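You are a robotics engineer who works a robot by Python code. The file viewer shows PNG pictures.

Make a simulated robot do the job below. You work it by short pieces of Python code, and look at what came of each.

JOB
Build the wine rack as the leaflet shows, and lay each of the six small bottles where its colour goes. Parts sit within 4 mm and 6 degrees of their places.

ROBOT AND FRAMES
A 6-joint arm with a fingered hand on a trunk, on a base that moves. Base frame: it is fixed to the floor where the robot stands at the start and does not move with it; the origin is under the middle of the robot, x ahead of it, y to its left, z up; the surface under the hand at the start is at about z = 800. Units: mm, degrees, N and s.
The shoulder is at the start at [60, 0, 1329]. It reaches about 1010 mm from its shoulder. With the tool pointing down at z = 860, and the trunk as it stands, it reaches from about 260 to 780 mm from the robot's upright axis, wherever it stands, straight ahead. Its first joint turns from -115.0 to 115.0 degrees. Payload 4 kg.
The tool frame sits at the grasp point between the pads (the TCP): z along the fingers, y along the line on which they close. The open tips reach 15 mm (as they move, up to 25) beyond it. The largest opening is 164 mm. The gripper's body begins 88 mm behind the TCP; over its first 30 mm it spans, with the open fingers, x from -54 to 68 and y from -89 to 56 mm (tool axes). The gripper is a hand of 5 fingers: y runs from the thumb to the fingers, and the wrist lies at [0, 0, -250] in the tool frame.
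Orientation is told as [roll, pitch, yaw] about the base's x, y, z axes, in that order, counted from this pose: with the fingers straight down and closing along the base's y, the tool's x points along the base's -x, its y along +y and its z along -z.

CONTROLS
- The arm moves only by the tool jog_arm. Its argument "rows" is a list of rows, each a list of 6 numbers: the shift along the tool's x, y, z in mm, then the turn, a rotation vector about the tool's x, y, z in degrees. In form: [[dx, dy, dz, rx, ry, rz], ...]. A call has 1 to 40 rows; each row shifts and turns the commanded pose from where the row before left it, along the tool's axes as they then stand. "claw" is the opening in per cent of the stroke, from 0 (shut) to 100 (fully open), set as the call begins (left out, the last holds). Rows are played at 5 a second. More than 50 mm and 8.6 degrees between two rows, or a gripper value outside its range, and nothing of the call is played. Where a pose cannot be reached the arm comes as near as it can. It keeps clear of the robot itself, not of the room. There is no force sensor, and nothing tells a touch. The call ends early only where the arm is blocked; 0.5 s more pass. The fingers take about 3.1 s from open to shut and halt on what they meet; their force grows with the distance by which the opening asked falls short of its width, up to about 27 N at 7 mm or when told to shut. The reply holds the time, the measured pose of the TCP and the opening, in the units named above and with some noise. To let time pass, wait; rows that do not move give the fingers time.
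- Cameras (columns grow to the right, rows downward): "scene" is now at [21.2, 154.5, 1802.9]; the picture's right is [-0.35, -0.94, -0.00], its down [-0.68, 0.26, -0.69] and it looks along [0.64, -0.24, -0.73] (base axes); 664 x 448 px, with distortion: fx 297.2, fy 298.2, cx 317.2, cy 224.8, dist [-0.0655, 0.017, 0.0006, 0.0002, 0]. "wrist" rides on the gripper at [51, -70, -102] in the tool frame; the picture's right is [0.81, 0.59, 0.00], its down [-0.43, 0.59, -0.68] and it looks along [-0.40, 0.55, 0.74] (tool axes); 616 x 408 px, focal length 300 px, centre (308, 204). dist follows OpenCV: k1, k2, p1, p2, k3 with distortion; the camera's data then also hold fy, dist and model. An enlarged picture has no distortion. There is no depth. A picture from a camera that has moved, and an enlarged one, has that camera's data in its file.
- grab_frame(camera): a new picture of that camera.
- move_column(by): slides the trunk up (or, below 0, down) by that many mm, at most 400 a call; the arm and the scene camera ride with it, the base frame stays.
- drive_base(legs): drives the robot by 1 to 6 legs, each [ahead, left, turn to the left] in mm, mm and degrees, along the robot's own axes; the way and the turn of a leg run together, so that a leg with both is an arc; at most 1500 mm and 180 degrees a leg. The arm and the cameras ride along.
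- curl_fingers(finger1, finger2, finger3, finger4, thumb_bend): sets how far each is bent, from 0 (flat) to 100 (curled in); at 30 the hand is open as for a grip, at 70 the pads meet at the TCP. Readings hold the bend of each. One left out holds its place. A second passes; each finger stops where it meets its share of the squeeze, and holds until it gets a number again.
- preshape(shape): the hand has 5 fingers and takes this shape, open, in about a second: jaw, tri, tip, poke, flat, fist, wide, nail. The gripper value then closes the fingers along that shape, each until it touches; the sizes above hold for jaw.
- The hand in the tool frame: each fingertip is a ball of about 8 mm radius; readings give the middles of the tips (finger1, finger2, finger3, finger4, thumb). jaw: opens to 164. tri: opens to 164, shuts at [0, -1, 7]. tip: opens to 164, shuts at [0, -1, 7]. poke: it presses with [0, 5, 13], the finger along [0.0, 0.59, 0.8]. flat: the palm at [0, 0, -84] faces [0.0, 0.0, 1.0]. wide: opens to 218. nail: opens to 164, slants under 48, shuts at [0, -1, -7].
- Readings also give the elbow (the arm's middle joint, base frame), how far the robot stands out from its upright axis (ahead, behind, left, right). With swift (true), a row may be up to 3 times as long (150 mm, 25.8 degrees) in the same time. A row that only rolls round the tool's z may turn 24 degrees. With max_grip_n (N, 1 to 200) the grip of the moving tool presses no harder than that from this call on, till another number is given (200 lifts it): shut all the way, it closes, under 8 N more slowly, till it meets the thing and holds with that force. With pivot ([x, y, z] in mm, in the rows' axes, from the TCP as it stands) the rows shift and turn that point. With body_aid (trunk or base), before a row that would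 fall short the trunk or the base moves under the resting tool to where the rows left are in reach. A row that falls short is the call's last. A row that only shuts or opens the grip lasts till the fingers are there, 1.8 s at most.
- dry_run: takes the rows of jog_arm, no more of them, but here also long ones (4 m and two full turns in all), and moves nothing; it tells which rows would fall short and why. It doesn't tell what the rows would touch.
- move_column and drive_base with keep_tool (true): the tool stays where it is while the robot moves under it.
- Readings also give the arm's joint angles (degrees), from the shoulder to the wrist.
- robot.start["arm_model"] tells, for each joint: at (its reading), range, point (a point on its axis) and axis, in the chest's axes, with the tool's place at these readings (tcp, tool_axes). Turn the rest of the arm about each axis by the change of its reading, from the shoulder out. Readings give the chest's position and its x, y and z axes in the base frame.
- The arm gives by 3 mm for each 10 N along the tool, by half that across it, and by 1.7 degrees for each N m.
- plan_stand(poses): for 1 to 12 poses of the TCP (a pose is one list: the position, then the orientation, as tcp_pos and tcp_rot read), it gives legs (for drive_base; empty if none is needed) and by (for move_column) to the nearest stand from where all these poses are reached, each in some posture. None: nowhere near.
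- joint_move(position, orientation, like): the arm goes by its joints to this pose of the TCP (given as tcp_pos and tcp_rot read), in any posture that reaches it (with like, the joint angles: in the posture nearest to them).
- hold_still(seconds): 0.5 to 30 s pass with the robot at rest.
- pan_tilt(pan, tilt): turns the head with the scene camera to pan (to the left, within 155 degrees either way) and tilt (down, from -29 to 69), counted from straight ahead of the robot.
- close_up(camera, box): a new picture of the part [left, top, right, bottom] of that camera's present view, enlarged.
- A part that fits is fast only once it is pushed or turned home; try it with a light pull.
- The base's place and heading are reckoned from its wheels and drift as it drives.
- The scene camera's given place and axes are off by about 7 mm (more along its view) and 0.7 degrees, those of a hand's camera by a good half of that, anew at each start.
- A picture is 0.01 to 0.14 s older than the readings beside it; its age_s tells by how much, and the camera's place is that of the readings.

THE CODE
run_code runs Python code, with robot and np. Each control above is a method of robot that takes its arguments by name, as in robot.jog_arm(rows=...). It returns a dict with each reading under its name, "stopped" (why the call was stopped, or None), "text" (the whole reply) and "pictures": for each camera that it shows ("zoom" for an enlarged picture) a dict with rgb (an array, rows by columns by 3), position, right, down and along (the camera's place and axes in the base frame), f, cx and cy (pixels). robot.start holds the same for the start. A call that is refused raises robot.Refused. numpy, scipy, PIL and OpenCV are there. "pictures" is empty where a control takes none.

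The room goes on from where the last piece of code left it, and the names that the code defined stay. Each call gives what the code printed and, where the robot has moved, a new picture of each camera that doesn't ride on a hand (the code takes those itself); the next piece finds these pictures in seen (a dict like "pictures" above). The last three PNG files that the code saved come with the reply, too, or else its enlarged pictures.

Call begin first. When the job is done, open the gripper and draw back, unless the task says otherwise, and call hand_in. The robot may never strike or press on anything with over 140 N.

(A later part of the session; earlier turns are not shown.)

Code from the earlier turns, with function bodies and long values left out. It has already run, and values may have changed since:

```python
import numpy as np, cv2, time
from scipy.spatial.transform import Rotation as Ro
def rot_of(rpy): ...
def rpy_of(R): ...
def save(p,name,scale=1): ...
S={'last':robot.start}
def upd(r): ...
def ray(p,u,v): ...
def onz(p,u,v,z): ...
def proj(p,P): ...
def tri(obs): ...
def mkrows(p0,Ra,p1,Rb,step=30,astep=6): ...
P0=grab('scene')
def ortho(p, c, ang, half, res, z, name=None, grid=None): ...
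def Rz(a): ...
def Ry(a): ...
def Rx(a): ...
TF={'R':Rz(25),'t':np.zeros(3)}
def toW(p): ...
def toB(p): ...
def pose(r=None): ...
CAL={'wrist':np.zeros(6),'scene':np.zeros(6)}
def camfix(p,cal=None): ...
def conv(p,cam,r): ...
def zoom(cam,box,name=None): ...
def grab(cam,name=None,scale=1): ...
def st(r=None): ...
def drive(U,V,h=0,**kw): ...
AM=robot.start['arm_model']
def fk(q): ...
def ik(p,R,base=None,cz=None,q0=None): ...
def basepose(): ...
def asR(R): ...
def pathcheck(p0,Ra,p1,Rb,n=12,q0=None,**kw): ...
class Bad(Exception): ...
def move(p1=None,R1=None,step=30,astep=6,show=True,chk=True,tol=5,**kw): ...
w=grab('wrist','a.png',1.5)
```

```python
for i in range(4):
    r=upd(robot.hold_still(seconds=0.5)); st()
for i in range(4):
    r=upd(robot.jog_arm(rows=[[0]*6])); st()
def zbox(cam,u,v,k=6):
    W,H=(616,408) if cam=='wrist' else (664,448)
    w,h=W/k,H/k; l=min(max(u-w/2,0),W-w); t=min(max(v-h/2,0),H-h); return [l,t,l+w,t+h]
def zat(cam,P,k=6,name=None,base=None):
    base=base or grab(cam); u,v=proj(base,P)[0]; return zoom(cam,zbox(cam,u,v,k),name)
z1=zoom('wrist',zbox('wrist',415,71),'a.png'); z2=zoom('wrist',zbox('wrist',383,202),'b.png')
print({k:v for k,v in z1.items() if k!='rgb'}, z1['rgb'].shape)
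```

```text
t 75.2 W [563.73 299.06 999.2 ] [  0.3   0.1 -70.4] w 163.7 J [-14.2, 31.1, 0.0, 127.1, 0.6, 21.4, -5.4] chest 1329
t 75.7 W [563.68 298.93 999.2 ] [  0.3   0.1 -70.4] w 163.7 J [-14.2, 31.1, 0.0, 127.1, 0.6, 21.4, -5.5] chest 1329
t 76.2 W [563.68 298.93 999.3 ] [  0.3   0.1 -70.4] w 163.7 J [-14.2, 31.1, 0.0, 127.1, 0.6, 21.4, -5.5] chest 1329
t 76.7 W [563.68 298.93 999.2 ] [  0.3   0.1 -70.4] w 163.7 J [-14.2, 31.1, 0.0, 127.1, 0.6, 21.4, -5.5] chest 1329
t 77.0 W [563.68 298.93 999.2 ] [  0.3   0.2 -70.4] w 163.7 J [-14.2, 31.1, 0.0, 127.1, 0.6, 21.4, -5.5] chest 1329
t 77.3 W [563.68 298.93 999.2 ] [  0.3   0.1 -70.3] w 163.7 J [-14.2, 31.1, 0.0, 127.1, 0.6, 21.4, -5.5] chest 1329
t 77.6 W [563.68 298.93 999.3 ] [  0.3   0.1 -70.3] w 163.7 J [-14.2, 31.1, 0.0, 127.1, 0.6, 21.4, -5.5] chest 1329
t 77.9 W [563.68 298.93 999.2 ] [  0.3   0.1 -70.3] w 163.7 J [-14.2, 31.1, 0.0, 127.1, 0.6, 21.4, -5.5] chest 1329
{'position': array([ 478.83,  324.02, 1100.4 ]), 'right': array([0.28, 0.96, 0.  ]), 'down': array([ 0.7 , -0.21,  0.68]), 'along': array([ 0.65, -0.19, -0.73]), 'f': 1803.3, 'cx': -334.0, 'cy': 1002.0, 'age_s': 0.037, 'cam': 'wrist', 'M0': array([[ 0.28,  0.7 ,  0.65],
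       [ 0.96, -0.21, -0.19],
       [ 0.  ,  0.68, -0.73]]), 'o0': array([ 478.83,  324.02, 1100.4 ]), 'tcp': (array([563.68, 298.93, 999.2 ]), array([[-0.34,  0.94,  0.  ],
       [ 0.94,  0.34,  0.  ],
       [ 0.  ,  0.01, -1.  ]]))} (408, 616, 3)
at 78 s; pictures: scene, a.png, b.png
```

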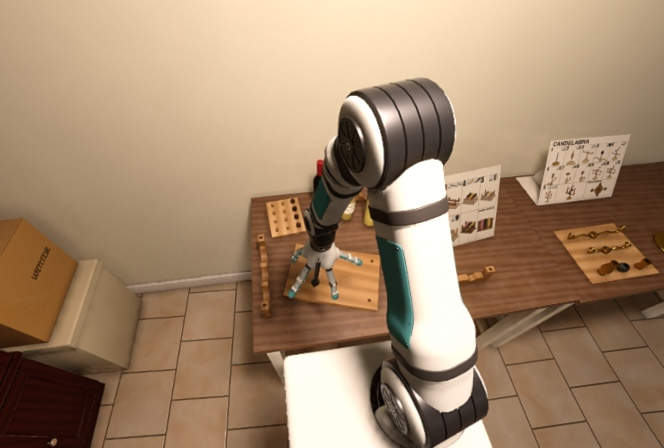

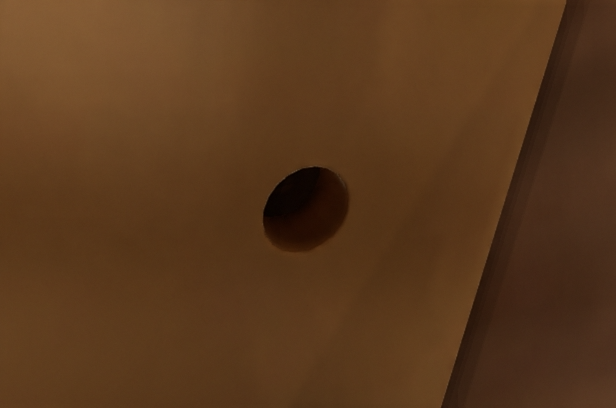

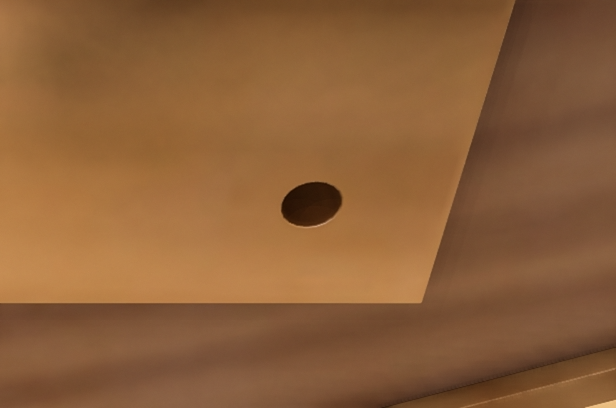

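```python
from scipy.optimize import least_squares
from scipy import ndimage as ndi
def sample(p,P):
    uv=proj(p,P.reshape(-1,3)); im=p['rgb'].astype(np.float32)
    out=np.stack([ndi.map_coordinates(im[...,k],[uv[:,1]-0.5,uv[:,0]-0.5],order=1,cval=np.nan) for k in range(3)],-1)
    return out.reshape(P.shape[:-1]+(3,))
def findhole(p,c,r0=5.5,search=14,sign=1,dbg=None):
    c=np.array(c,float); res=0.2; n=int((search+r0+4)/res)
    g=np.arange(-n,n+1)*res; X,Y=np.meshgrid(g,g,indexing='ij')
    P=np.stack([X+c[0],Y+c[1],np.full_like(X,c[2])],-1); I=sample(p,P); G=np.log(I.mean(-1)+4)
    G=np.where(np.isnan(G),np.nanmedian(G),G)
    m=int((r0+2.5)/res); k=np.arange(-m,m+1)*res; rr=np.hypot(*np.meshgrid(k,k))
    K=((rr>r0+0.3)&(rr<r0+2.0)).astype(np.float32); K/=K.sum(); K2=((rr<r0-0.3)&(rr>r0-2.5)).astype(np.float32); K-=K2/K2.sum()
    F=sign*cv2.filter2D(G.astype(np.float32),-1,K); F[np.hypot(X,Y)>search]=-9
    i,j=np.unravel_index(F.argmax(),F.shape); cc=P[i,j].copy(); r=r0
    th=np.linspace(0,2*np.pi,120,endpoint=False); D=np.stack([np.cos(th),np.sin(th),0*th],1)
    for w in (1.6,0.7):
        rs=np.arange(r-w,r+w,0.04); Q=cc+rs[None,:,None]*D[:,None,:]; L=sample(p,Q).mean(-1); L=np.nan_to_num(L,nan=np.nanmedian(L))
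        d=sign*ndi.gaussian_filter(L,(0.7,3),order=(0,1),mode=('wrap','nearest')); e=rs[d.argmax(1)]; E=cc+e[:,None]*D
        f=least_squares(lambda x:np.hypot(E[:,0]-x[0],E[:,1]-x[1])-x[2],[cc[0],cc[1],r],loss='cauchy',f_scale=0.1)
        cc[:2]=f.x[:2]; r=f.x[2]
    q=np.mean(np.abs(f.fun)<0.2)
    if dbg:
        im=p['rgb'].copy()
        for u,v in proj(p,cc+r*D[::3]): cv2.circle(im,(int(u),int(v)),1,(0,255,0),-1)
        save(im,dbg)
    return dict(c=cc,r=r,q=q,s=F.max(),uv=proj(p,cc)[0],p=p)
h=findhole(z1,onz(z1,306,209,818),dbg='a.png');print(h['c'],h['r'],h['q'],h['s'])
h=findhole(z2,onz(z2,311,205,818),dbg='b.png');print(h['c'],h['r'],h['q'],h['s'])
```

```text
[600.58 390.77 818.  ] 6.327850807522707 0.95 1.0938247
[754.47 344.68 818.  ] 6.383555965137627 1.0 0.9850266
at 78 s; pictures: a.png, b.png
```

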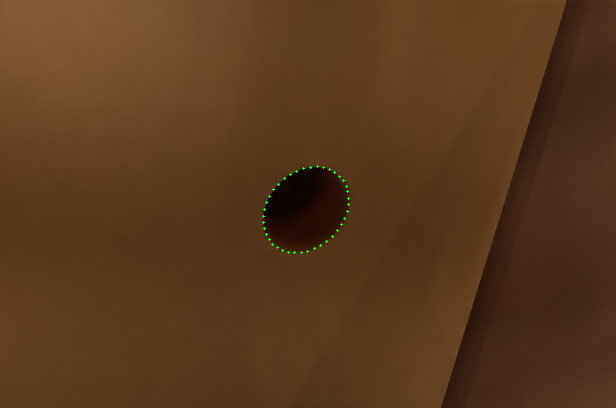

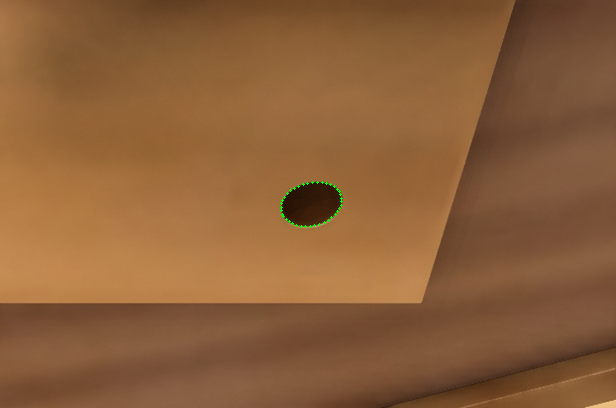

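```python
HOL={'A':np.array([600.6,390.8,818]),'B':np.array([754.5,344.7,818]),'C':np.array([677,86,818.]),'D':np.array([523,132,818.])}
OBS=[]
def vis(u,v): return (215<u<420 and 15<v<262) or (175<u<470 and 15<v<170)
def collect(H=HOL,store=OBS,r0=6.3,search=14,cam='wrist'):
    upd(robot.hold_still(seconds=0.5)); b=grab(cam); out=[]
    for n,P in H.items():
        u,v=proj(b,P)[0]
        if cam=='wrist' and not vis(u,v): continue
        d=np.linalg.norm(P-b['position']); z=zoom(cam,zbox(cam,u,v,6 if d>250 else 3.5))
        h=findhole(z,P,r0,search)
        out.append('%s %s r%.2f q%.2f'%(n,h['c'][:2],h['r'],h['q']))
        if h['q']>0.75 and abs(h['r']-r0)<0.6: store.append((n,z,h['uv'],h['r'],P[2]))
    print('   ',out)
for p,o in [([600,260,1100],[0,0,-70]),([650,160,1100],[0,0,-20]),([700,220,1100],[0,0,40]),([700,240,930],[0,0,40]),([640,200,920],[0,0,-20]),([600,200,920],[0,0,-70]),([640,290,920],[0,0,-120]),([660,300,920],[0,0,-170]),([660,260,920],[0,0,-220])]:
    move(p,o); collect()
```

```text
t 79.1 W [ 597.55  258.23 1101.4 ] [  0.2   0.2 -70.3] w 163.7 J [-7.8, 19.0, 0.0, 123.6, 0.4, 37.1, -11.7] chest 1328
    ['B [753.31 344.59] r6.34 q1.00', 'C [675.91  86.3 ] r6.37 q1.00']
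t 82.0 W [ 651.09  162.82 1099.  ] [  0.1   0.2 -20.3] w 163.7 J [4.6, 25.4, 0.0, 114.0, 0.4, 40.6, -74.0] chest 1328
    ['B [753.85 348.07] r6.38 q1.00']
t 85.0 W [ 700.45  219.05 1097.3 ] [-0.3  0.3 39.8] w 163.7 J [-2.2, 31.2, 0.0, 104.4, -0.5, 44.4, -126.7] chest 1328
    ['A [595.66 393.04] r6.38 q0.99', 'B [748.97 346.99] r6.37 q1.00']
t 87.1 W [697.92 242.47 930.9 ] [-0.2 -0.2 40.1] w 163.7 J [-4.6, 51.2, 0.0, 100.6, 0.0, 27.9, -124.9] chest 1328
    ['A [594.15 393.13] r6.41 q0.94', 'B [747.67 346.96] r6.37 q1.00']
t 90.2 W [639.34 199.38 919.5 ] [  0.2   0.1 -20.1] w 163.7 J [0.2, 48.0, 0.0, 111.5, 0.6, 20.4, -70.1] chest 1328
    ['B [750.18 345.56] r6.33 q0.96']
t 92.8 W [601.09 199.3  919.8 ] [ -0.1   0.5 -70.1] w 163.7 J [0.2, 45.4, 0.0, 118.6, 1.2, 16.2, -20.7] chest 1328
    []
t 95.5 W [639.01 292.13 919.1 ] [   0.4   -0.6 -119.9] w 163.7 J [-11.4, 48.7, 0.0, 109.8, -1.6, 21.4, 43.4] chest 1329
    []
t 98.2 W [661.4  299.48 920.8 ] [  -0.6    0.  -170.4] w 163.7 J [-11.0, 50.2, 0.0, 105.5, 1.4, 24.0, 90.7] chest 1329
    ['C [671.42  81.93] r6.35 q1.00']
t 101.0 W [661.72 260.24 919.9 ] [  0.    0.2 140. ] w 163.7 J [-7.1, 49.8, 0.0, 106.8, -0.3, 23.1, 138.0] chest 1329
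    ['D [515.97 129.2 ] r6.39 q0.97']
at 101 s; pictures: scene, 116_zoom.png, 126_zoom.png, 130_zoom.png
```

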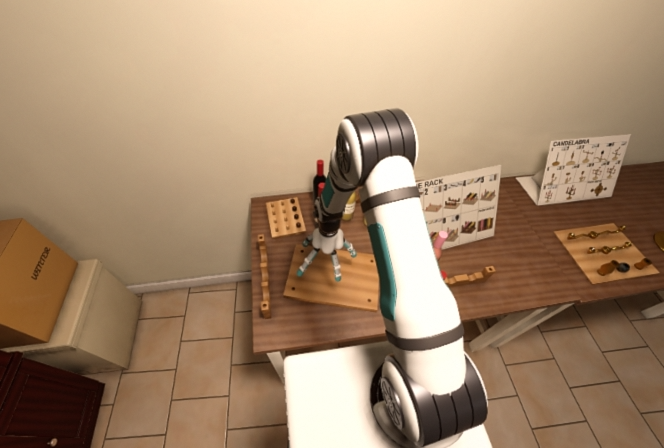

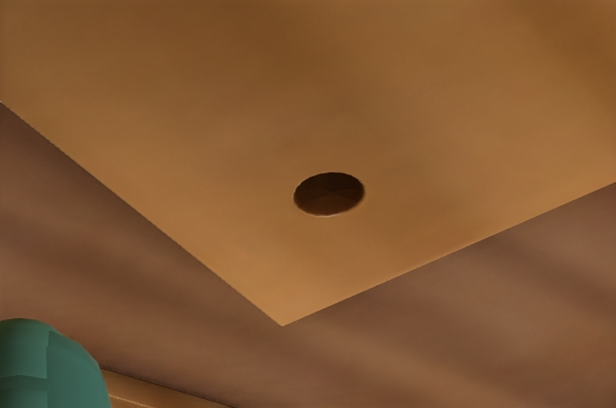

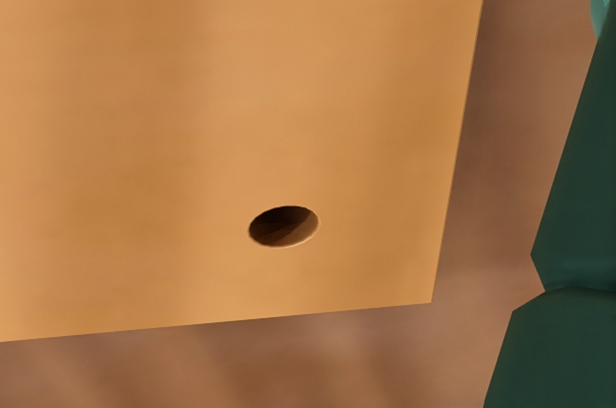

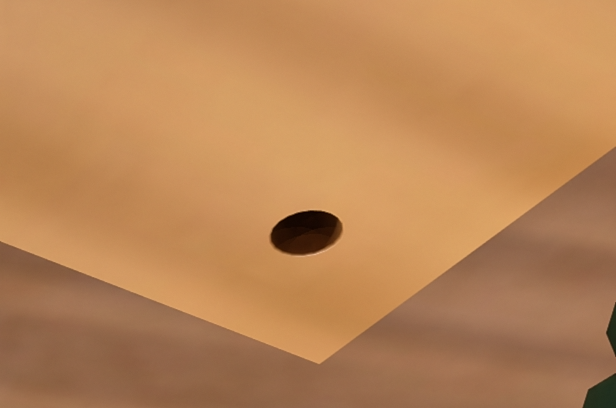

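```python
HOL={'A':np.array([597,391.5,818]),'B':np.array([751,345.5,818]),'C':np.array([673.5,85,818.]),'D':np.array([519.5,131,818.])}
for p,o in [([540,150,870],[0,0,-220]),([530,150,860],[0,0,-160]),([520,145,860],[0,0,-100]),([520,140,860],[0,0,-40]),([525,135,860],[0,0,20]),([525,135,860],[0,0,60]),([560,200,950],[0,0,0]),([640,170,950],[0,0,-100]),([630,170,950],Ry(15)@rot_of([0,0,-100])),([640,230,1080],Ry(20)@rot_of([0,0,-54])),([650,330,1080],[0,0,-140]),([660,300,1080],[0,0,-200]),([660,330,930],[0,0,-60]),([660,330,930],[0,0,10])]:
    try: move(p,o,show=False); collect()
    except Bad as e: print(e); break
```

```text
['D [516.17 129.89] r6.39 q0.95']
    ['D [518.08 128.77] r6.35 q0.93']
    ['D [521.76 131.01] r6.23 q1.00']
    ['D [520.68 133.22] r6.25 q0.93']
    ['D [519.21 134.92] r6.35 q0.82']
    ['D [515.19 136.25] r6.39 q0.92']
    ['A [598.22 394.41] r6.38 q1.00']
    ['C [675.3   83.18] r6.41 q1.00']
    ['C [674.08  84.27] r6.39 q1.00', 'D [520.64 130.39] r6.47 q0.84']
    ['A [599.2  390.93] r6.38 q1.00', 'B [752.69 345.08] r6.35 q0.98', 'C [674.79  86.43] r6.40 q1.00']
    ['B [752.27 340.9 ] r6.38 q1.00', 'C [674.97  82.1 ] r6.34 q1.00']
    ['A [596.48 387.01] r6.41 q1.00', 'C [671.41  84.26] r6.33 q1.00', 'D [518.98 129.93] r6.32 q1.00']
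    ['B [754.27 344.94] r6.38 q0.96']
    ['A [598.17 393.46] r6.42 q0.97', 'B [751.71 347.19] r6.38 q0.94']
at 147 s; pictures: scene, 189_zoom.png, 193_zoom.png, 194_zoom.png
```

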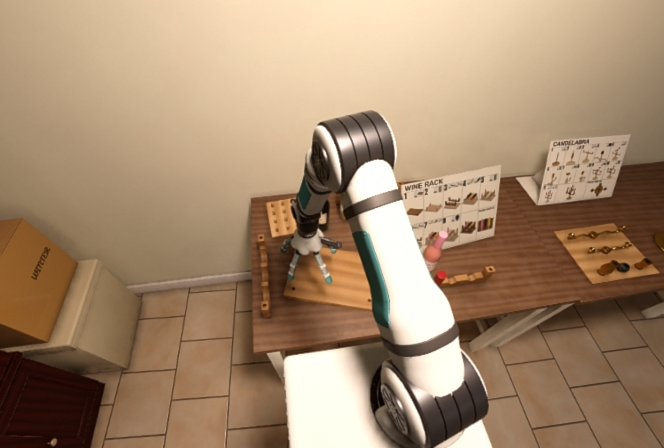

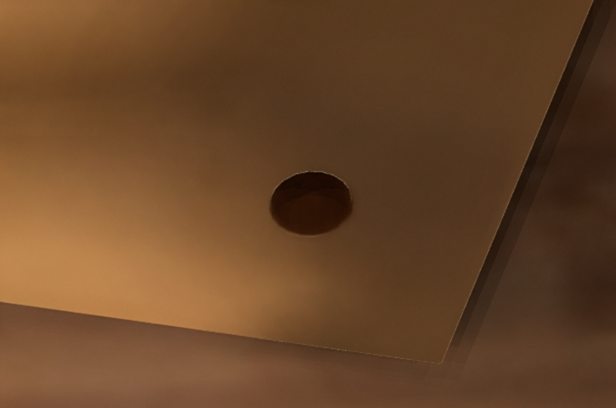

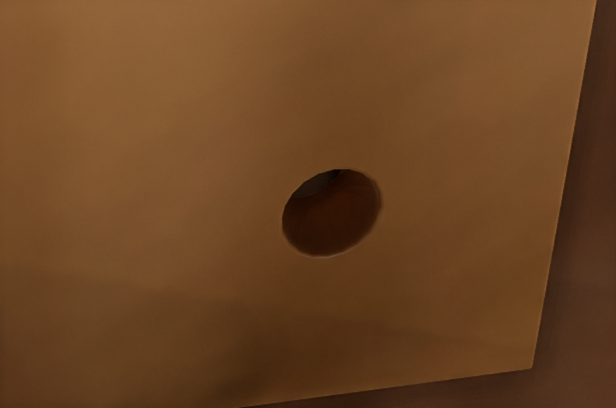

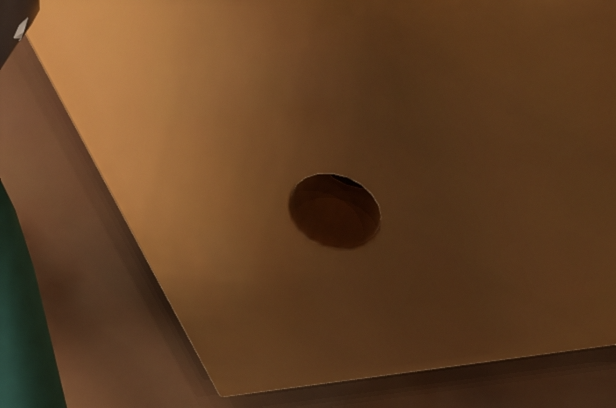

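```python
names='ABCD'
def res(x,obs=OBS):
    c=x[:6]; H={n:x[6+3*i:9+3*i] for i,n in enumerate(names)}; out=[]
    for n,z,uv,r,z0 in obs:
        q=camfix(z,c); o,d=ray(q,*uv); e=H[n]-o; e=e-d*(e@d); out+= [e@q['right'],e@q['down']]
    return np.array(out)
x0=np.concatenate([np.zeros(6)]+[HOL[n] for n in names])
f=least_squares(res,x0); print(f.x[:6]); print(f.x[6:].reshape(4,3)); e=res(f.x).reshape(-1,2); print('rms',e.std())
for o,ee in zip(OBS,e): print(o[0],o[1]['tcp'][0],rpy_of(o[1]['tcp'][1]),ee)
J=f.jac; print(np.sqrt(np.diag(np.linalg.inv(J.T@J)))*e.std())
# camera pose relative to tool as given
for o in OBS[:8]:
    p,R=o[1]['tcp']; print(R.T@(o[1]['o0']-p), (R.T@o[1]['M0'])[:,2]*100)
```

```text
[-0.51 -1.36 -3.44 -0.05 -0.22  0.26]
[[598.03 389.62 820.86]
 [750.87 343.54 819.94]
 [671.7   85.16 819.82]
 [518.46 132.21 819.67]]
rms 0.6218130474867583
B [ 597.75  258.76 1101.1 ] [ -0.1   0.  -69.9] [0.03 0.24]
C [ 597.75  258.76 1101.1 ] [ -0.1   0.  -69.9] [-0.5   0.19]
B [ 651.23  162.77 1099.2 ] [  0.2   0.2 -19.8] [ 0.3  -2.01]
A [ 700.54  219.09 1097.4 ] [-0.3  0.3 39.5] [ 0.18 -0.33]
B [ 700.54  219.09 1097.4 ] [-0.3  0.3 39.5] [-0.   -0.12]
A [697.95 242.16 931.  ] [-0.2 -0.2 40.1] [-1.18  0.04]
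B [697.95 242.16 931.  ] [-0.2 -0.2 40.1] [-1.37  0.01]
B [639.44 199.64 919.4 ] [  0.1   0.1 -19.9] [-0.31  1.45]
C [662.05 298.57 921.6 ] [  -0.4    0.1 -170.2] [ 0.97 -0.41]
D [661.45 260.33 920.  ] [  0.    0.2 140. ] [-0.19 -0.44]
D [537.94 151.1  869.4 ] [  0.    0.2 140. ] [-0.55  0.24]
D [529.42 148.56 859.3 ] [  -0.2   -0.5 -160.2] [ 0.51 -0.14]
D [517.89 145.83 861.7 ] [  0.2  -0.1 -99.9] [-0.47  0.08]
D [522.47 141.68 859.1 ] [  0.   -0.5 -40. ] [0.54 0.71]
D [523.72 133.33 860.5 ] [-0.1  0.  19.7] [0.95 0.29]
D [525.2  135.12 859.9 ] [-0.2  0.  60.1] [-0.28 -1.58]
A [560.88 201.3  949.  ] [ 0.1  0.3 -0. ] [-0.2  -0.11]
C [639.65 169.62 951.1 ] [  0.    0.2 -99.9] [ 0.24 -0.43]
C [630.03 171.31 949.4 ] [-14.8  -2.8 -99.8] [0.31 0.02]
D [630.03 171.31 949.4 ] [-14.8  -2.8 -99.8] [0.46 0.24]
A [ 638.55  230.89 1079.9 ] [-16.3  11.6 -55.5] [0.16 0.19]
B [ 638.55  230.89 1079.9 ] [-16.3  11.6 -55.5] [ 0.44 -0.45]
C [ 638.55  230.89 1079.9 ] [-16.3  11.6 -55.5] [ 0.75 -0.32]
B [ 651.41  328.47 1079.7 ] [   0.1    0.1 -140. ] [-0.18 -0.24]
C [ 651.41  328.47 1079.7 ] [   0.1    0.1 -140. ] [-0.6  -0.26]
A [ 660.13  298.89 1081.8 ] [  0.   -0.1 159.9] [-0.54  1.12]
C [ 660.13  298.89 1081.8 ] [  0.   -0.1 159.9] [0.66 1.07]
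D [ 660.13  298.89 1081.8 ] [  0.   -0.1 159.9] [-0.12  1.27]
B [661.22 332.05 929.8 ] [ -0.1  -0.3 -59.8] [-0.19 -0.06]
A [657.   328.32 928.9 ] [ 0.5  0.  10. ] [ 0.09 -0.14]
B [657.   328.32 928.9 ] [ 0.5  0.  10. ] [0.39 0.09]
[0.39 0.97 1.13 0.08 0.08 0.11 0.4  0.56 1.42 0.4  0.38 1.29 0.45 0.67
 1.48 0.27 0.27 1.27]
[  52.41  -70.21 -100.18] [-39.72  54.89  73.55]
[  52.41  -70.21 -100.18] [-39.72  54.89  73.55]
[  49.82  -69.62 -102.17] [-39.84  54.66  73.66]
[  50.67  -70.61 -101.07] [-39.7   54.99  73.49]
[  50.67  -70.61 -101.07] [-39.7   54.99  73.49]
[  51.65  -69.49 -100.74] [-39.91  54.85  73.48]
[  51.65  -69.49 -100.74] [-39.91  54.85  73.48]
[  51.    -70.94 -100.04] [-39.64  54.85  73.63]
at 147 s; pictures: none, as the robot has not moved
```

```python
T_=np.array([o[1]['tcp'][1].T@(o[1]['o0']-o[1]['tcp'][0]) for o in OBS]); print(T_.mean(0),T_.std(0))
Ms=Ro.from_matrix(np.array([o[1]['tcp'][1].T@o[1]['M0'] for o in OBS])); Mm=Ms.mean(); print((Mm.inv()*Ms).as_rotvec(degrees=True).std(0))
CT=T_.mean(0); CM=Mm.as_matrix()
def alt(z,w):
    q=dict(z); p,R=z['tcp']; q['o0']=(1-w)*z['o0']+w*(p+R@CT)
    q['M0']=z['M0']@Ro.from_rotvec(w*Ro.from_matrix(z['M0'].T@R@CM).as_rotvec()).as_matrix(); return q
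for w in (0,0.25,0.5,0.75,1):
    ob=[(n,alt(z,w),uv,r,z0) for n,z,uv,r,z0 in OBS]
    f=least_squares(res,x0,args=(ob,)); print(w,f.x[:6],f.fun.std(),f.x[8::3])
```

```text
[  50.8   -70.46 -101.06] [0.81 0.86 1.27]
[0.07 0.06 0.06]
0 [-0.51 -1.36 -3.44 -0.05 -0.22  0.26] 0.6218130474867583 [820.86 819.94 819.82 819.67]
0.25 [-0.53 -0.74 -3.73  0.01 -0.23  0.29] 0.4726203023884759 [821.14 820.47 820.65 820.13]
0.5 [-0.56 -0.11 -4.03  0.06 -0.25  0.33] 0.3897685495863329 [821.43 821.01 821.49 820.59]
0.75 [-0.59  0.53 -4.32  0.12 -0.26  0.36] 0.4148402443788194 [821.72 821.55 822.34 821.05]
1 [-0.62  1.17 -4.62  0.17 -0.27  0.39] 0.5326146900221513 [822.02 822.1  823.19 821.52]
at 147 s; pictures: none, as the robot has not moved
```

```python
def conv(p,cam,r):
    q=dict(p); q['cam']=cam
    M=np.stack([p['right'],p['down'],p['along']],1).astype(float); u,_,vt=np.linalg.svd(M); M=u@vt
    q['M0']=TF['R']@M; q['o0']=toW(p['position']); q['tcp']=pose(r if 'tcp_pos' in r else None)
    if cam=='wrist':
        q=alt(q,0.55); R=q['M0']@CM.T; q['tool']=(q['o0']-R@CT,R)
    return camfix(q)
OB2=[(n,alt(z,0.55),uv,r,z0) for n,z,uv,r,z0 in OBS]
def res2(x):
    xx=np.concatenate([x[:6]]+[[x[7+2*i],x[8+2*i],x[6]] for i in range(4)]); return res(xx,OB2)
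f=least_squares(res2,np.concatenate([np.zeros(6),[820]]+[HOL[n][:2] for n in names])); print(f.x,f.fun.std()); J=f.jac; print(np.sqrt(np.diag(np.linalg.inv(J.T@J)))*f.fun.std())
CAL['wrist']=f.x[:6].copy(); HOL={n:np.array([f.x[7+2*i],f.x[8+2*i],f.x[6]]) for i,n in enumerate(names)}
for a_,b_ in ['AB','DC','AD','BC','AC','BD']: d=HOL[b_]-HOL[a_]; print(a_+b_,np.linalg.norm(d),np.degrees(np.arctan2(d[1],d[0])))
print('r',np.mean([r*(camfix(z)['position'][2]-f.x[6])/(z['position'][2]-z0) for n,z,uv,r,z0 in OB2]))
move([660,330,1100],[0,0,10])
move([620,300,1130],Ry(25)@rot_of([0,0,45]))
w=grab('wrist','a.png',1.5)
```

```text
[ -0.55   0.25  -4.1    0.11  -0.25   0.32 820.99 598.05 390.16 750.92
 343.23 671.39  84.96 518.37 132.09] 0.3964492028331064
[0.25 0.6  0.72 0.05 0.05 0.07 0.77 0.25 0.25 0.21 0.22 0.27 0.27 0.17
 0.17]
AB 159.90768375335824 -17.06846045247171
DC 160.108979885377 -17.120076018030453
AD 270.08922056002905 -107.1580244674912
BC 270.2332169205235 -107.11531098522663
AC 313.88818023827656 -76.48868292977487
BD 314.09183428089176 -137.76263117459442
r 6.373925846825349
t 149.0 W [ 660.74  329.29 1101.8 ] [-0.1  0.  10. ] w 163.7 J [-14.7, 28.2, 0.0, 108.9, 0.0, 42.8, -84.7] chest 1329
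t 150.9 W [ 619.61  300.85 1127.6 ] [18.2 17.5 48.1] w 163.7 J [-10.3, 34.8, 0.0, 97.0, 4.6, 72.9, -126.8] chest 1329
at 151 s; pictures: scene, a.png
```

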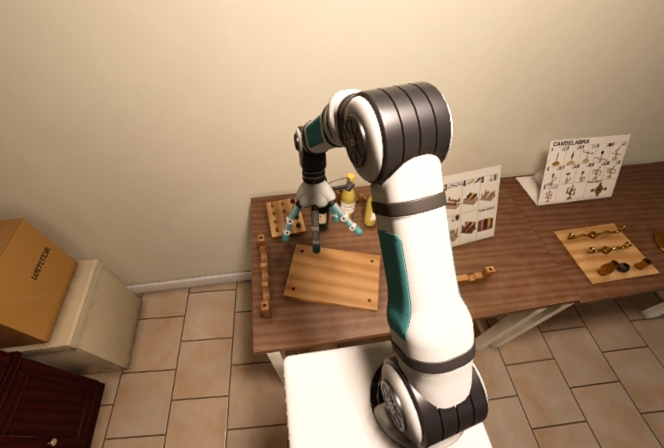

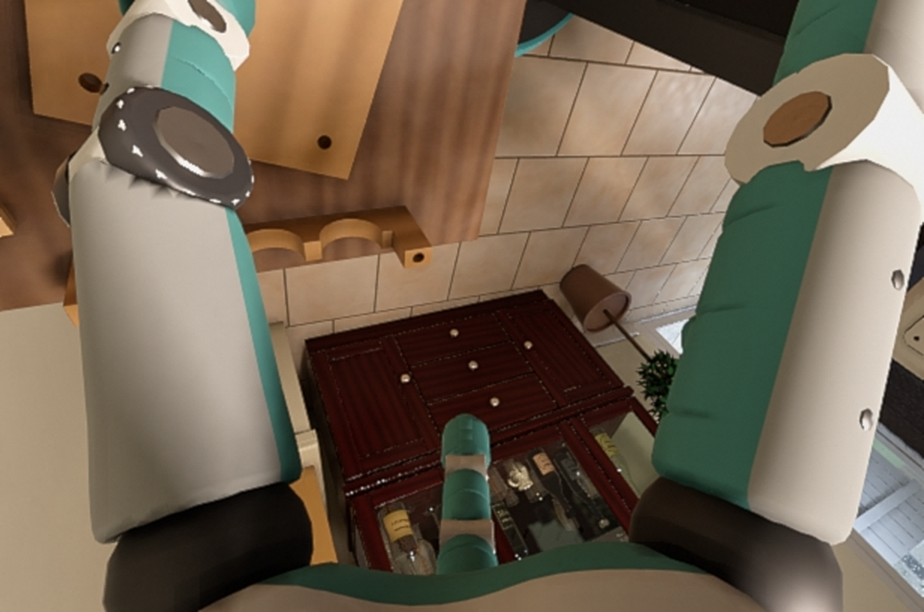

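```python
move([620,250,1100],[0,0,-60]); move([620,250,1100],[0,0,-150]); move([600,250,1100],Ry(28)@rot_of([0,0,-234]))
w=grab('wrist','a.png',1.5); LB=w
```

```text
t 154.9 W [ 621.64  248.94 1100.7 ] [  0.   -0.1 -60.1] w 163.7 J [-6.5, 21.6, 0.0, 119.5, -0.2, 38.7, -22.7] chest 1329
t 158.3 W [ 619.01  251.02 1100.8 ] [  -0.4    0.  -150. ] w 163.7 J [-6.3, 21.6, 0.0, 119.7, 0.6, 38.7, 66.5] chest 1329
t 161.7 W [ 600.14  249.62 1100.7 ] [ 23.2 -15.7 122.7] w 163.7 J [-5.3, 36.3, 0.0, 100.5, 2.7, 70.9, 148.5] chest 1329
at 162 s; pictures: scene, a.png
```

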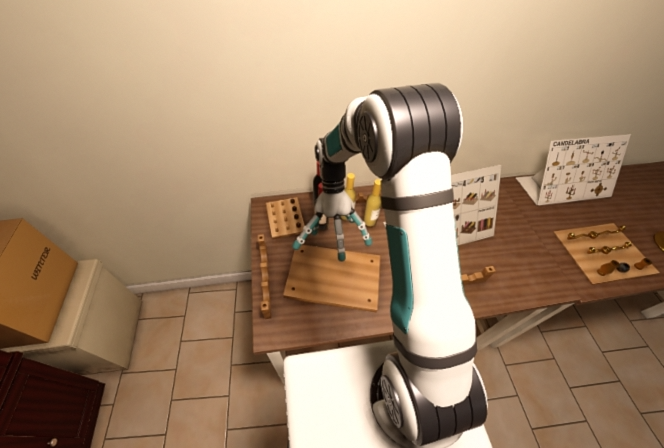

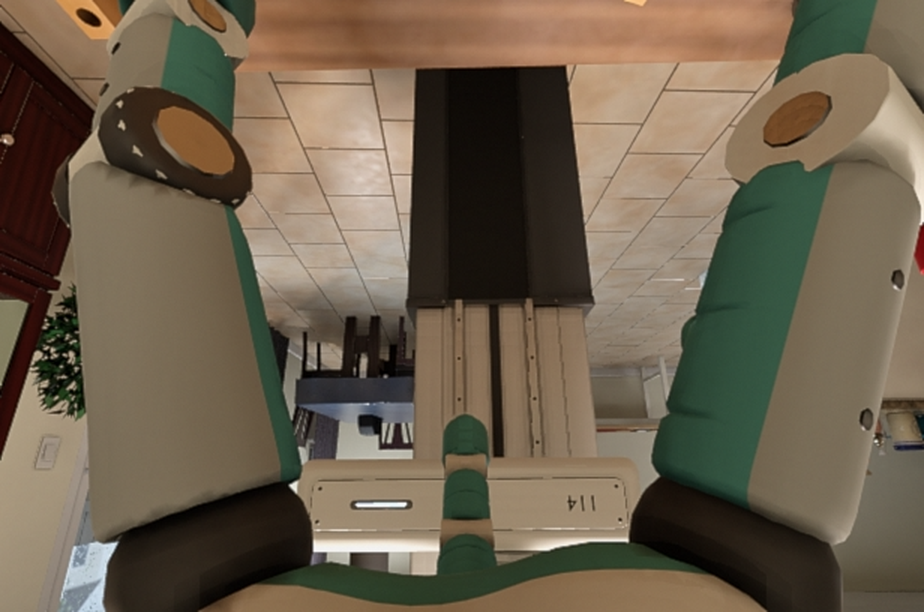

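```python
def onu(p,u,v,U):
    o,d=ray(p,u,v); return o+d*(U-o[0])/d[0]
for U in (240,270): print(onu(w,310/1.5,460/1.5,U),onu(w,635/1.5,460/1.5,U),onu(w,600/1.5,542/1.5,U))
sc=grab('scene')
for z in (1200,1230): print(onz(sc,285,356,z))
print('edge',onz(w,400/1.5,68/1.5,801),onz(w,700/1.5,63/1.5,801))
move([620,250,1100],[0,0,-150]); move([680,350,1100],[0,0,-54])
w=grab('wrist','a.png',1.5); W1=w
```

```text
[ 240.    409.8  1143.06] [ 240.     76.71 1146.12] [ 240.    120.85 1220.78]
[ 270.    400.02 1143.56] [ 270.     87.4  1146.44] [ 270.    128.82 1216.52]
[ 287.01  410.8  1200.  ]
[ 279.23  408.74 1230.  ]
edge [408.07 307.17 801.  ] [409.53  29.05 801.  ]
t 165.2 W [ 619.58  250.74 1099.8 ] [   0.1   -0.1 -150.1] w 163.7 J [-6.6, 21.9, 0.0, 119.5, -0.1, 38.7, 67.4] chest 1329
t 169.1 W [ 679.81  349.44 1100.5 ] [  0.2   0.4 -53.9] w 163.7 J [-16.1, 31.0, 0.0, 104.1, 0.6, 44.6, -19.9] chest 1329
at 169 s; pictures: scene, a.png
```

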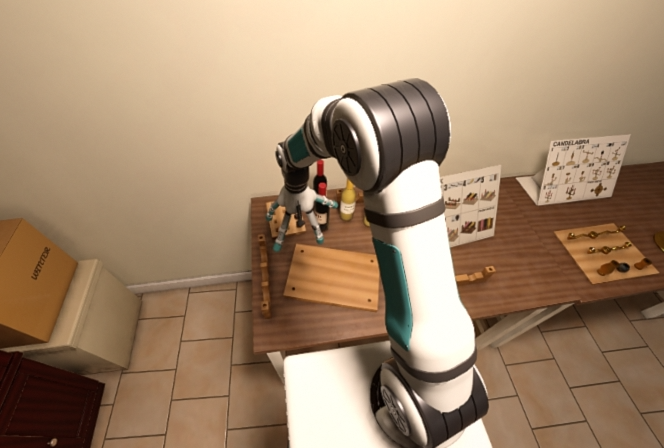

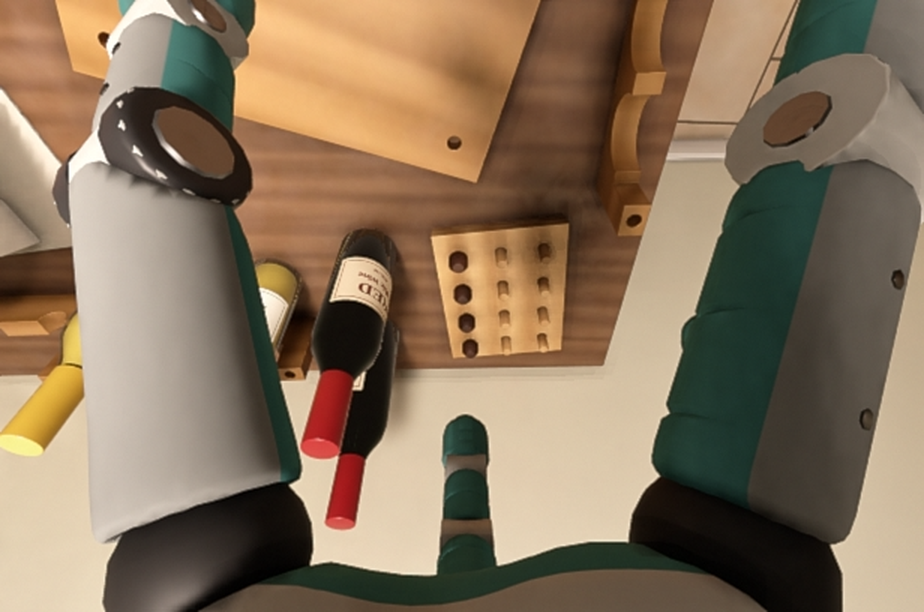

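```python
T1=zoom('wrist',zbox('wrist',335,193,3.8),'a.png')
move([760,420,1000],[0,0,-70]); upd(robot.hold_still(seconds=0.5))
w=grab('wrist','b.png',1.5)
T2=zat('wrist',[940,395,830],2.6,'c.png',w)
```

```text
t 171.1 W [763.73 419.58 997.1 ] [ -0.2  -0.3 -69.8] w 163.7 J [-20.3, 55.2, 0.0, 78.2, -0.3, 46.8, 0.9] chest 1328
at 172 s; pictures: scene, a.png, b.png, c.png
```

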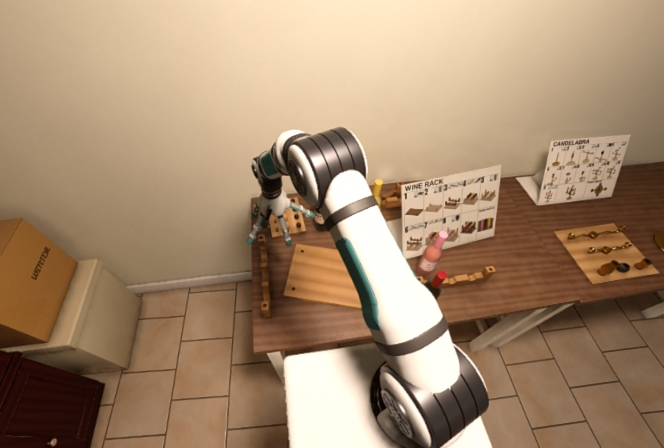

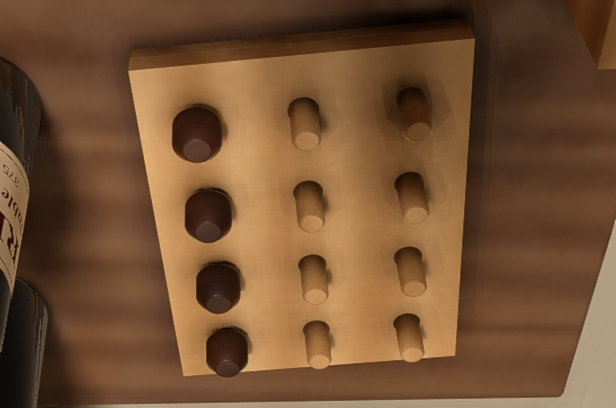

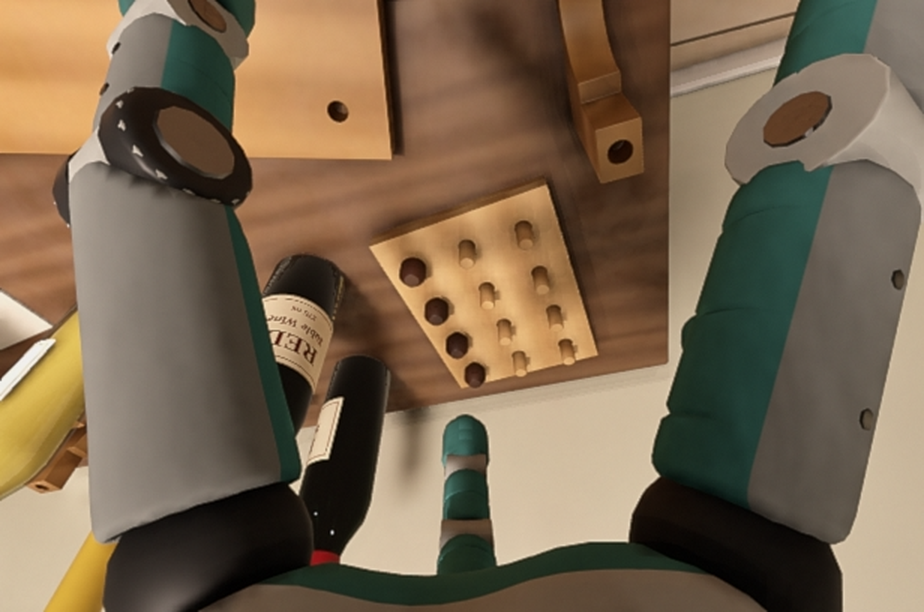

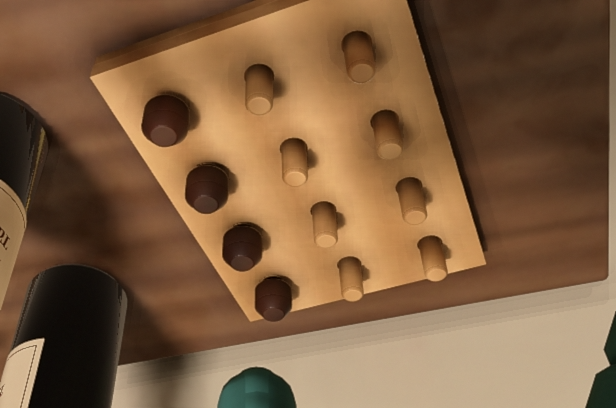

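```python
move([780,470,1000],[0,0,-100]); upd(robot.hold_still(seconds=0.5))
w=grab('wrist','b.png',1.5)
T3=zat('wrist',[920,395,830],2.6,'c.png',w)
pts={'d11':((418,130),(362,72)),'d21':((308,142),(260,104)),'d12':((416,214),(389,151)),'d22':((313,224),(295,177)),'d14':((413,354),(435,274)),'d24':((319,361),(353,294)),'c1':((197,151),(163,133)),'k1':((128,71),(90,76)),'k2':((184,376),(251,322)),'k3':((455,355),(485,264))}
for n,(a_,b_) in pts.items(): print(n,tri([(T1,*a_),(T2,*b_)]))
```

```text
t 173.3 W [ 778.62  471.43 1002.8 ] [   0.     0.  -100.3] w 163.7 J [-23.9, 59.3, 0.0, 69.1, 0.0, 51.4, 34.8] chest 1328
d11 (array([866.52, 434.85, 836.05]), [0.24463771967316877, 0.2446377196733132])
d21 (array([870.18, 390.54, 837.69]), [0.268028566216068, 0.2680285662159654])
d12 (array([908.2 , 438.52, 839.87]), [0.305206205168998, 0.3052062051689325])
d22 (array([913.24, 394.93, 839.17]), [0.23576365741706826, 0.23576365741679944])
d14 (array([995.87, 447.48, 840.58]), [0.0661702450167251, 0.06617024501669047])
d24 (array([1005.71,  403.57,  835.92]), [0.23362508324059408, 0.233625083240391])
c1 (array([874.1 , 345.56, 837.54]), [0.48513947237218413, 0.48513947237214256])
k1 (array([850.46, 317.71, 815.34]), [0.026753872498215963, 0.026753872498135024])
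k2 (array([1038.98,  337.17,  816.12]), [0.47102873473339024, 0.4710287347336946])
k3 (array([1021.08,  474.87,  818.97]), [0.1585732666022711, 0.15857326660218207])
at 174 s; pictures: scene, b.png, c.png
```

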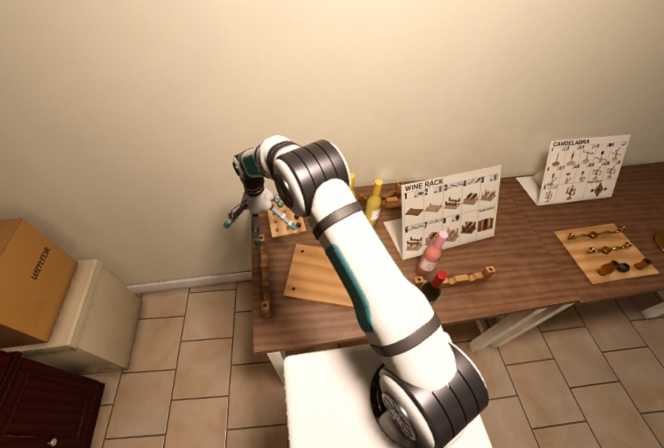

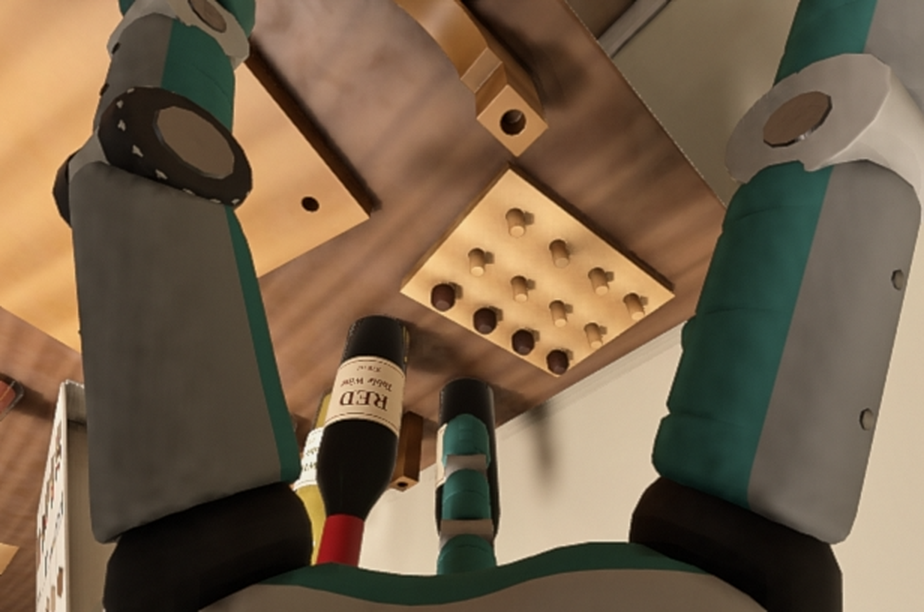

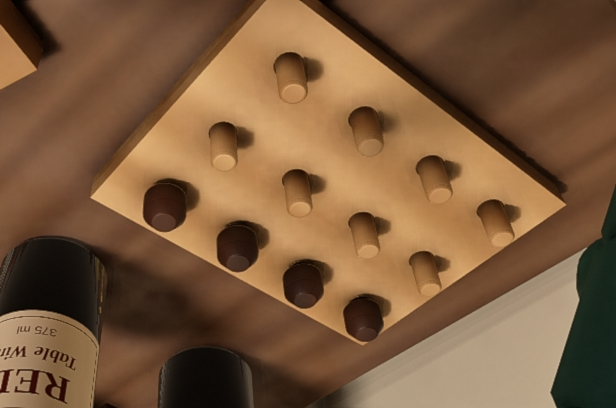

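```python
move([700,380,1100],[0,0,-70]); move([560,260,1100],[0,0,-70])
drive(230,200,0); st()
OB3=[]; collect(HOL,OB3)
```

```text
t 175.5 W [ 699.2   377.68 1099.  ] [ -0.2   0.1 -70. ] w 163.7 J [-18.4, 34.7, 0.0, 98.3, 0.0, 47.0, -1.0] chest 1328
t 177.3 W [ 557.66  261.92 1097.9 ] [  0.4   0.  -69.8] w 163.7 J [-9.4, 15.0, 0.0, 130.5, 0.2, 34.2, -10.3] chest 1328
base [232.42 199.85   0.35]
t 179.2 W [ 680.22  267.87 1096.9 ] [  0.    0.1 -70.2] w 163.7 J [-9.5, 15.2, 0.0, 130.2, 0.1, 34.4, -10.0] chest 1329
    ['B [750.74 343.  ] r6.37 q0.96']
at 180 s; pictures: scene, 226_zoom.png
```

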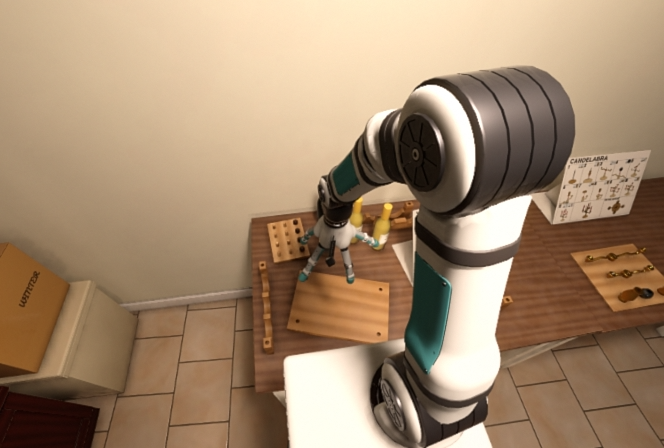

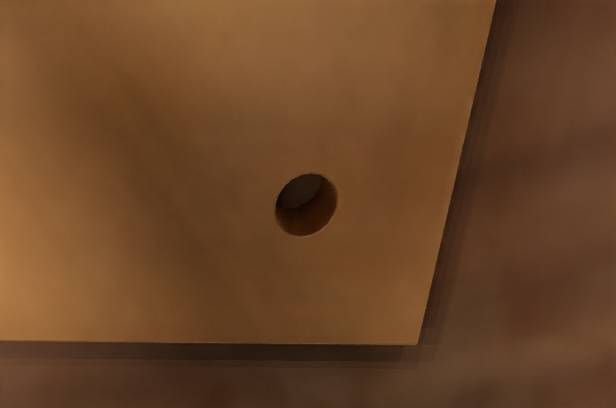

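```python
def view(p,o,name,k=None):
    move(p,o); upd(robot.hold_still(seconds=0.5)); 
    z=zoom('wrist',[130,0,490,238]); w=grab('wrist'); 
    if name: save(w,name,1.5)
    return w,z
V1=view([760,160,1170],[0,0,-54],'a.png')
V2=view([860,120,1170],[0,0,-80],'b.png')
V3=view([860,230,1170],[0,0,-140],'c.png')
```

```text
t 181.3 W [ 759.85  162.89 1169.3 ] [  0.1   0.  -53.9] w 163.7 J [5.1, 16.5, 0.0, 114.4, 0.3, 49.0, -40.9] chest 1329
t 183.9 W [ 859.9   122.26 1170.  ] [ -0.1   0.  -79.8] w 163.7 J [8.2, 31.1, 0.0, 92.4, 0.0, 56.6, -18.1] chest 1329
t 187.2 W [ 860.95  227.9  1166.2 ] [   0.3   -0.1 -140.3] w 163.7 J [-2.5, 30.6, 0.0, 93.5, -0.2, 55.7, 53.3] chest 1329
at 188 s; pictures: scene, a.png, b.png, c.png
```

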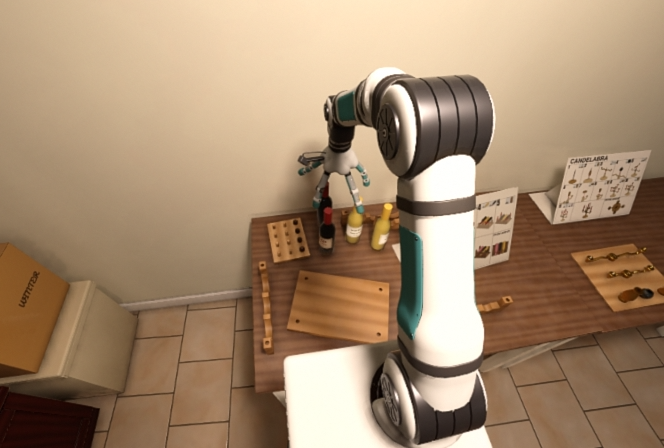

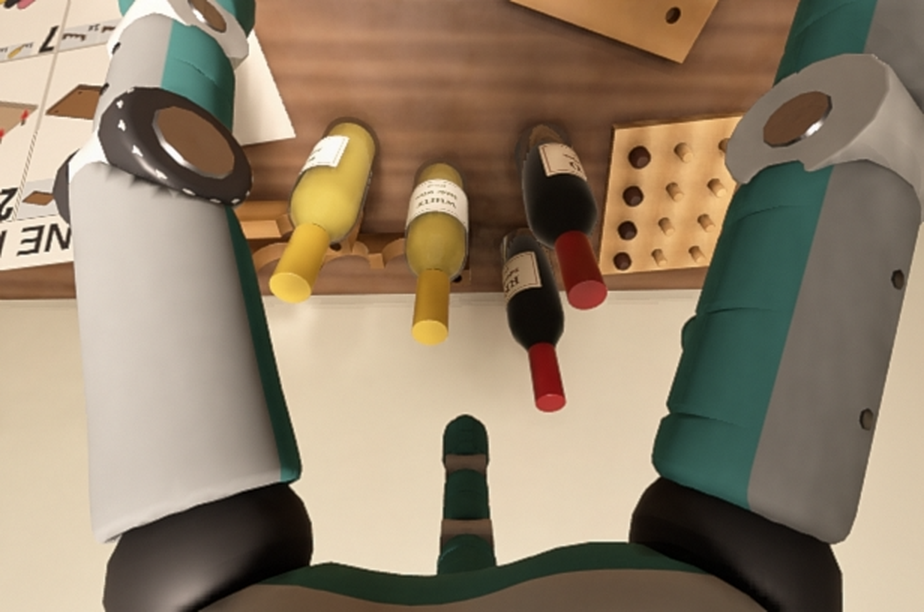

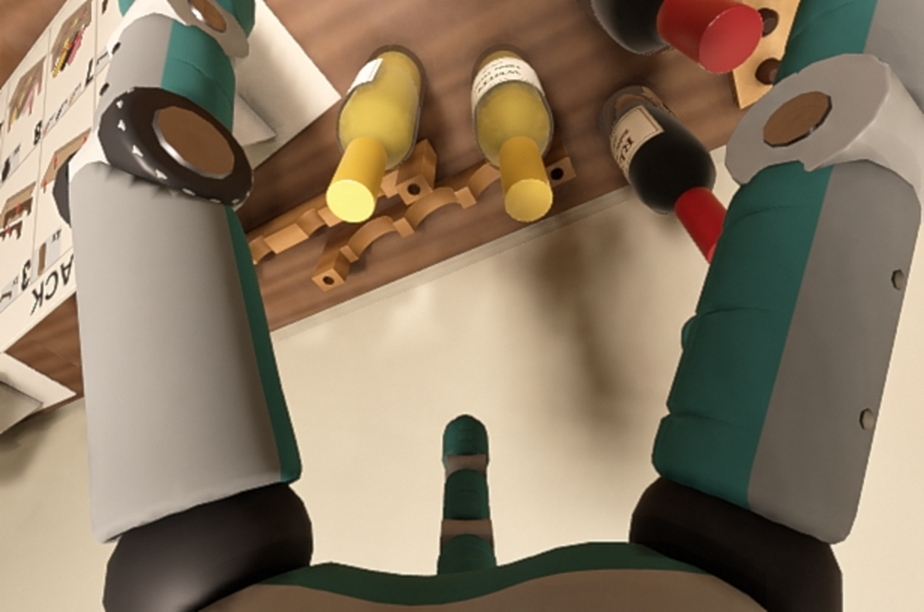

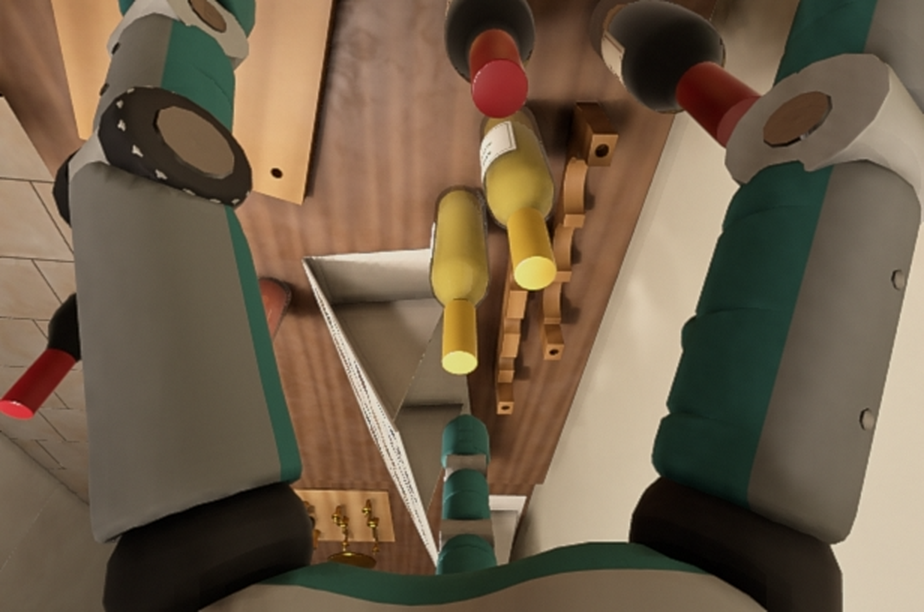

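```python
def t15(*o): return tri([(p,u/1.5,v/1.5) for p,u,v in o])
a_,b_,c_=V1[0],V2[0],V3[0]
print('W1',t15((a_,290,288),(b_,350,201),(c_,459,362)))
print('W2',t15((a_,429,332),(b_,528,200),(c_,535,271)))
print('R1',t15((a_,587,294),(b_,733,40),(c_,500,87)))
print('R2',t15((a_,550,403),(W1,340,522)))
print('R1b',t15((a_,587,294),(W1,320,449),(c_,500,87)))
print('L2 left',t15((b_,557,174),(c_,602,151)),'L2 right',t15((b_,328,280),(c_,553,351)))
print('S2 left',onz(b_,413/1.5,188/1.5,876),'S2 right',onz(c_,505/1.5,408/1.5,876))
print('leaf foot',onz(c_,303/1.5,258/1.5,802),onz(b_,339/1.5,97/1.5,802), 'top corner',t15((a_,60,262),(c_,397,428)))
print('wall',onz(b_,400/1.5,277/1.5,801),onz(c_,600/1.5,300/1.5,801))
P0w=conv(P0,'scene',robot.start)
sc=grab('scene')
print('leaf top',tri([(P0w,380,193),(conv(L0,'scene',robot.start),600,273)]))
for n,(u,v) in dict(R3=(392,272),P=(406,240)).items(): print(n,onz(P0w,u,v,1040))
print(t15((c_,17,408),(P0w,392*1.5,272*1.5)))
```

```text
W1 (array([ 869.27,   42.36, 1038.15]), [0.8542646970129858, 0.5865531340704213, 0.768873527582388])
W2 (array([ 914.85,  135.4 , 1036.82]), [1.3154554516440295, 1.0964434494022421, 1.0686204150156602])
R1 (array([ 878.44,  248.29, 1037.45]), [1.8558391129109688, 1.9208121916020187, 0.5073831125341287])
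R2 (array([1007.96,  237.  , 1036.04]), [0.1266065533575145, 0.12660655335758686])
R1b (array([ 878.27,  247.47, 1037.27]), [1.0276730908428908, 0.8885540060105602, 0.9062265921834237])
L2 left (array([989.74, 154.41, 883.59]), [0.28060842728316293, 0.28060842728304886]) L2 right (array([ 999.46, -115.71,  880.64]), [0.9124448189829667, 0.9124448189831103])
S2 left [946.75  24.95 876.  ] S2 right [ 952.98 -251.51  876.  ]
leaf foot [671.56 -41.54 802.  ] [859.54 -16.11 802.  ] top corner (array([ 820.71,  -62.41, 1052.5 ]), [16.96968302290574, 16.969683022905713])
wall [1083.48  -82.39  801.  ] [1073.04  -93.38  801.  ]
leaf top (array([-858.88,  334.06, 2469.32]), [30.990374004590862, 30.990374004590873])
R3 [ 490.25  -41.59 1040.  ]
P [ 624.24 -101.37 1040.  ]
(array([ 487.01,  -38.81, 1041.67]), [2.681219052668234, 2.681219052668178])
at 188 s; pictures: none, as the robot has not moved
```

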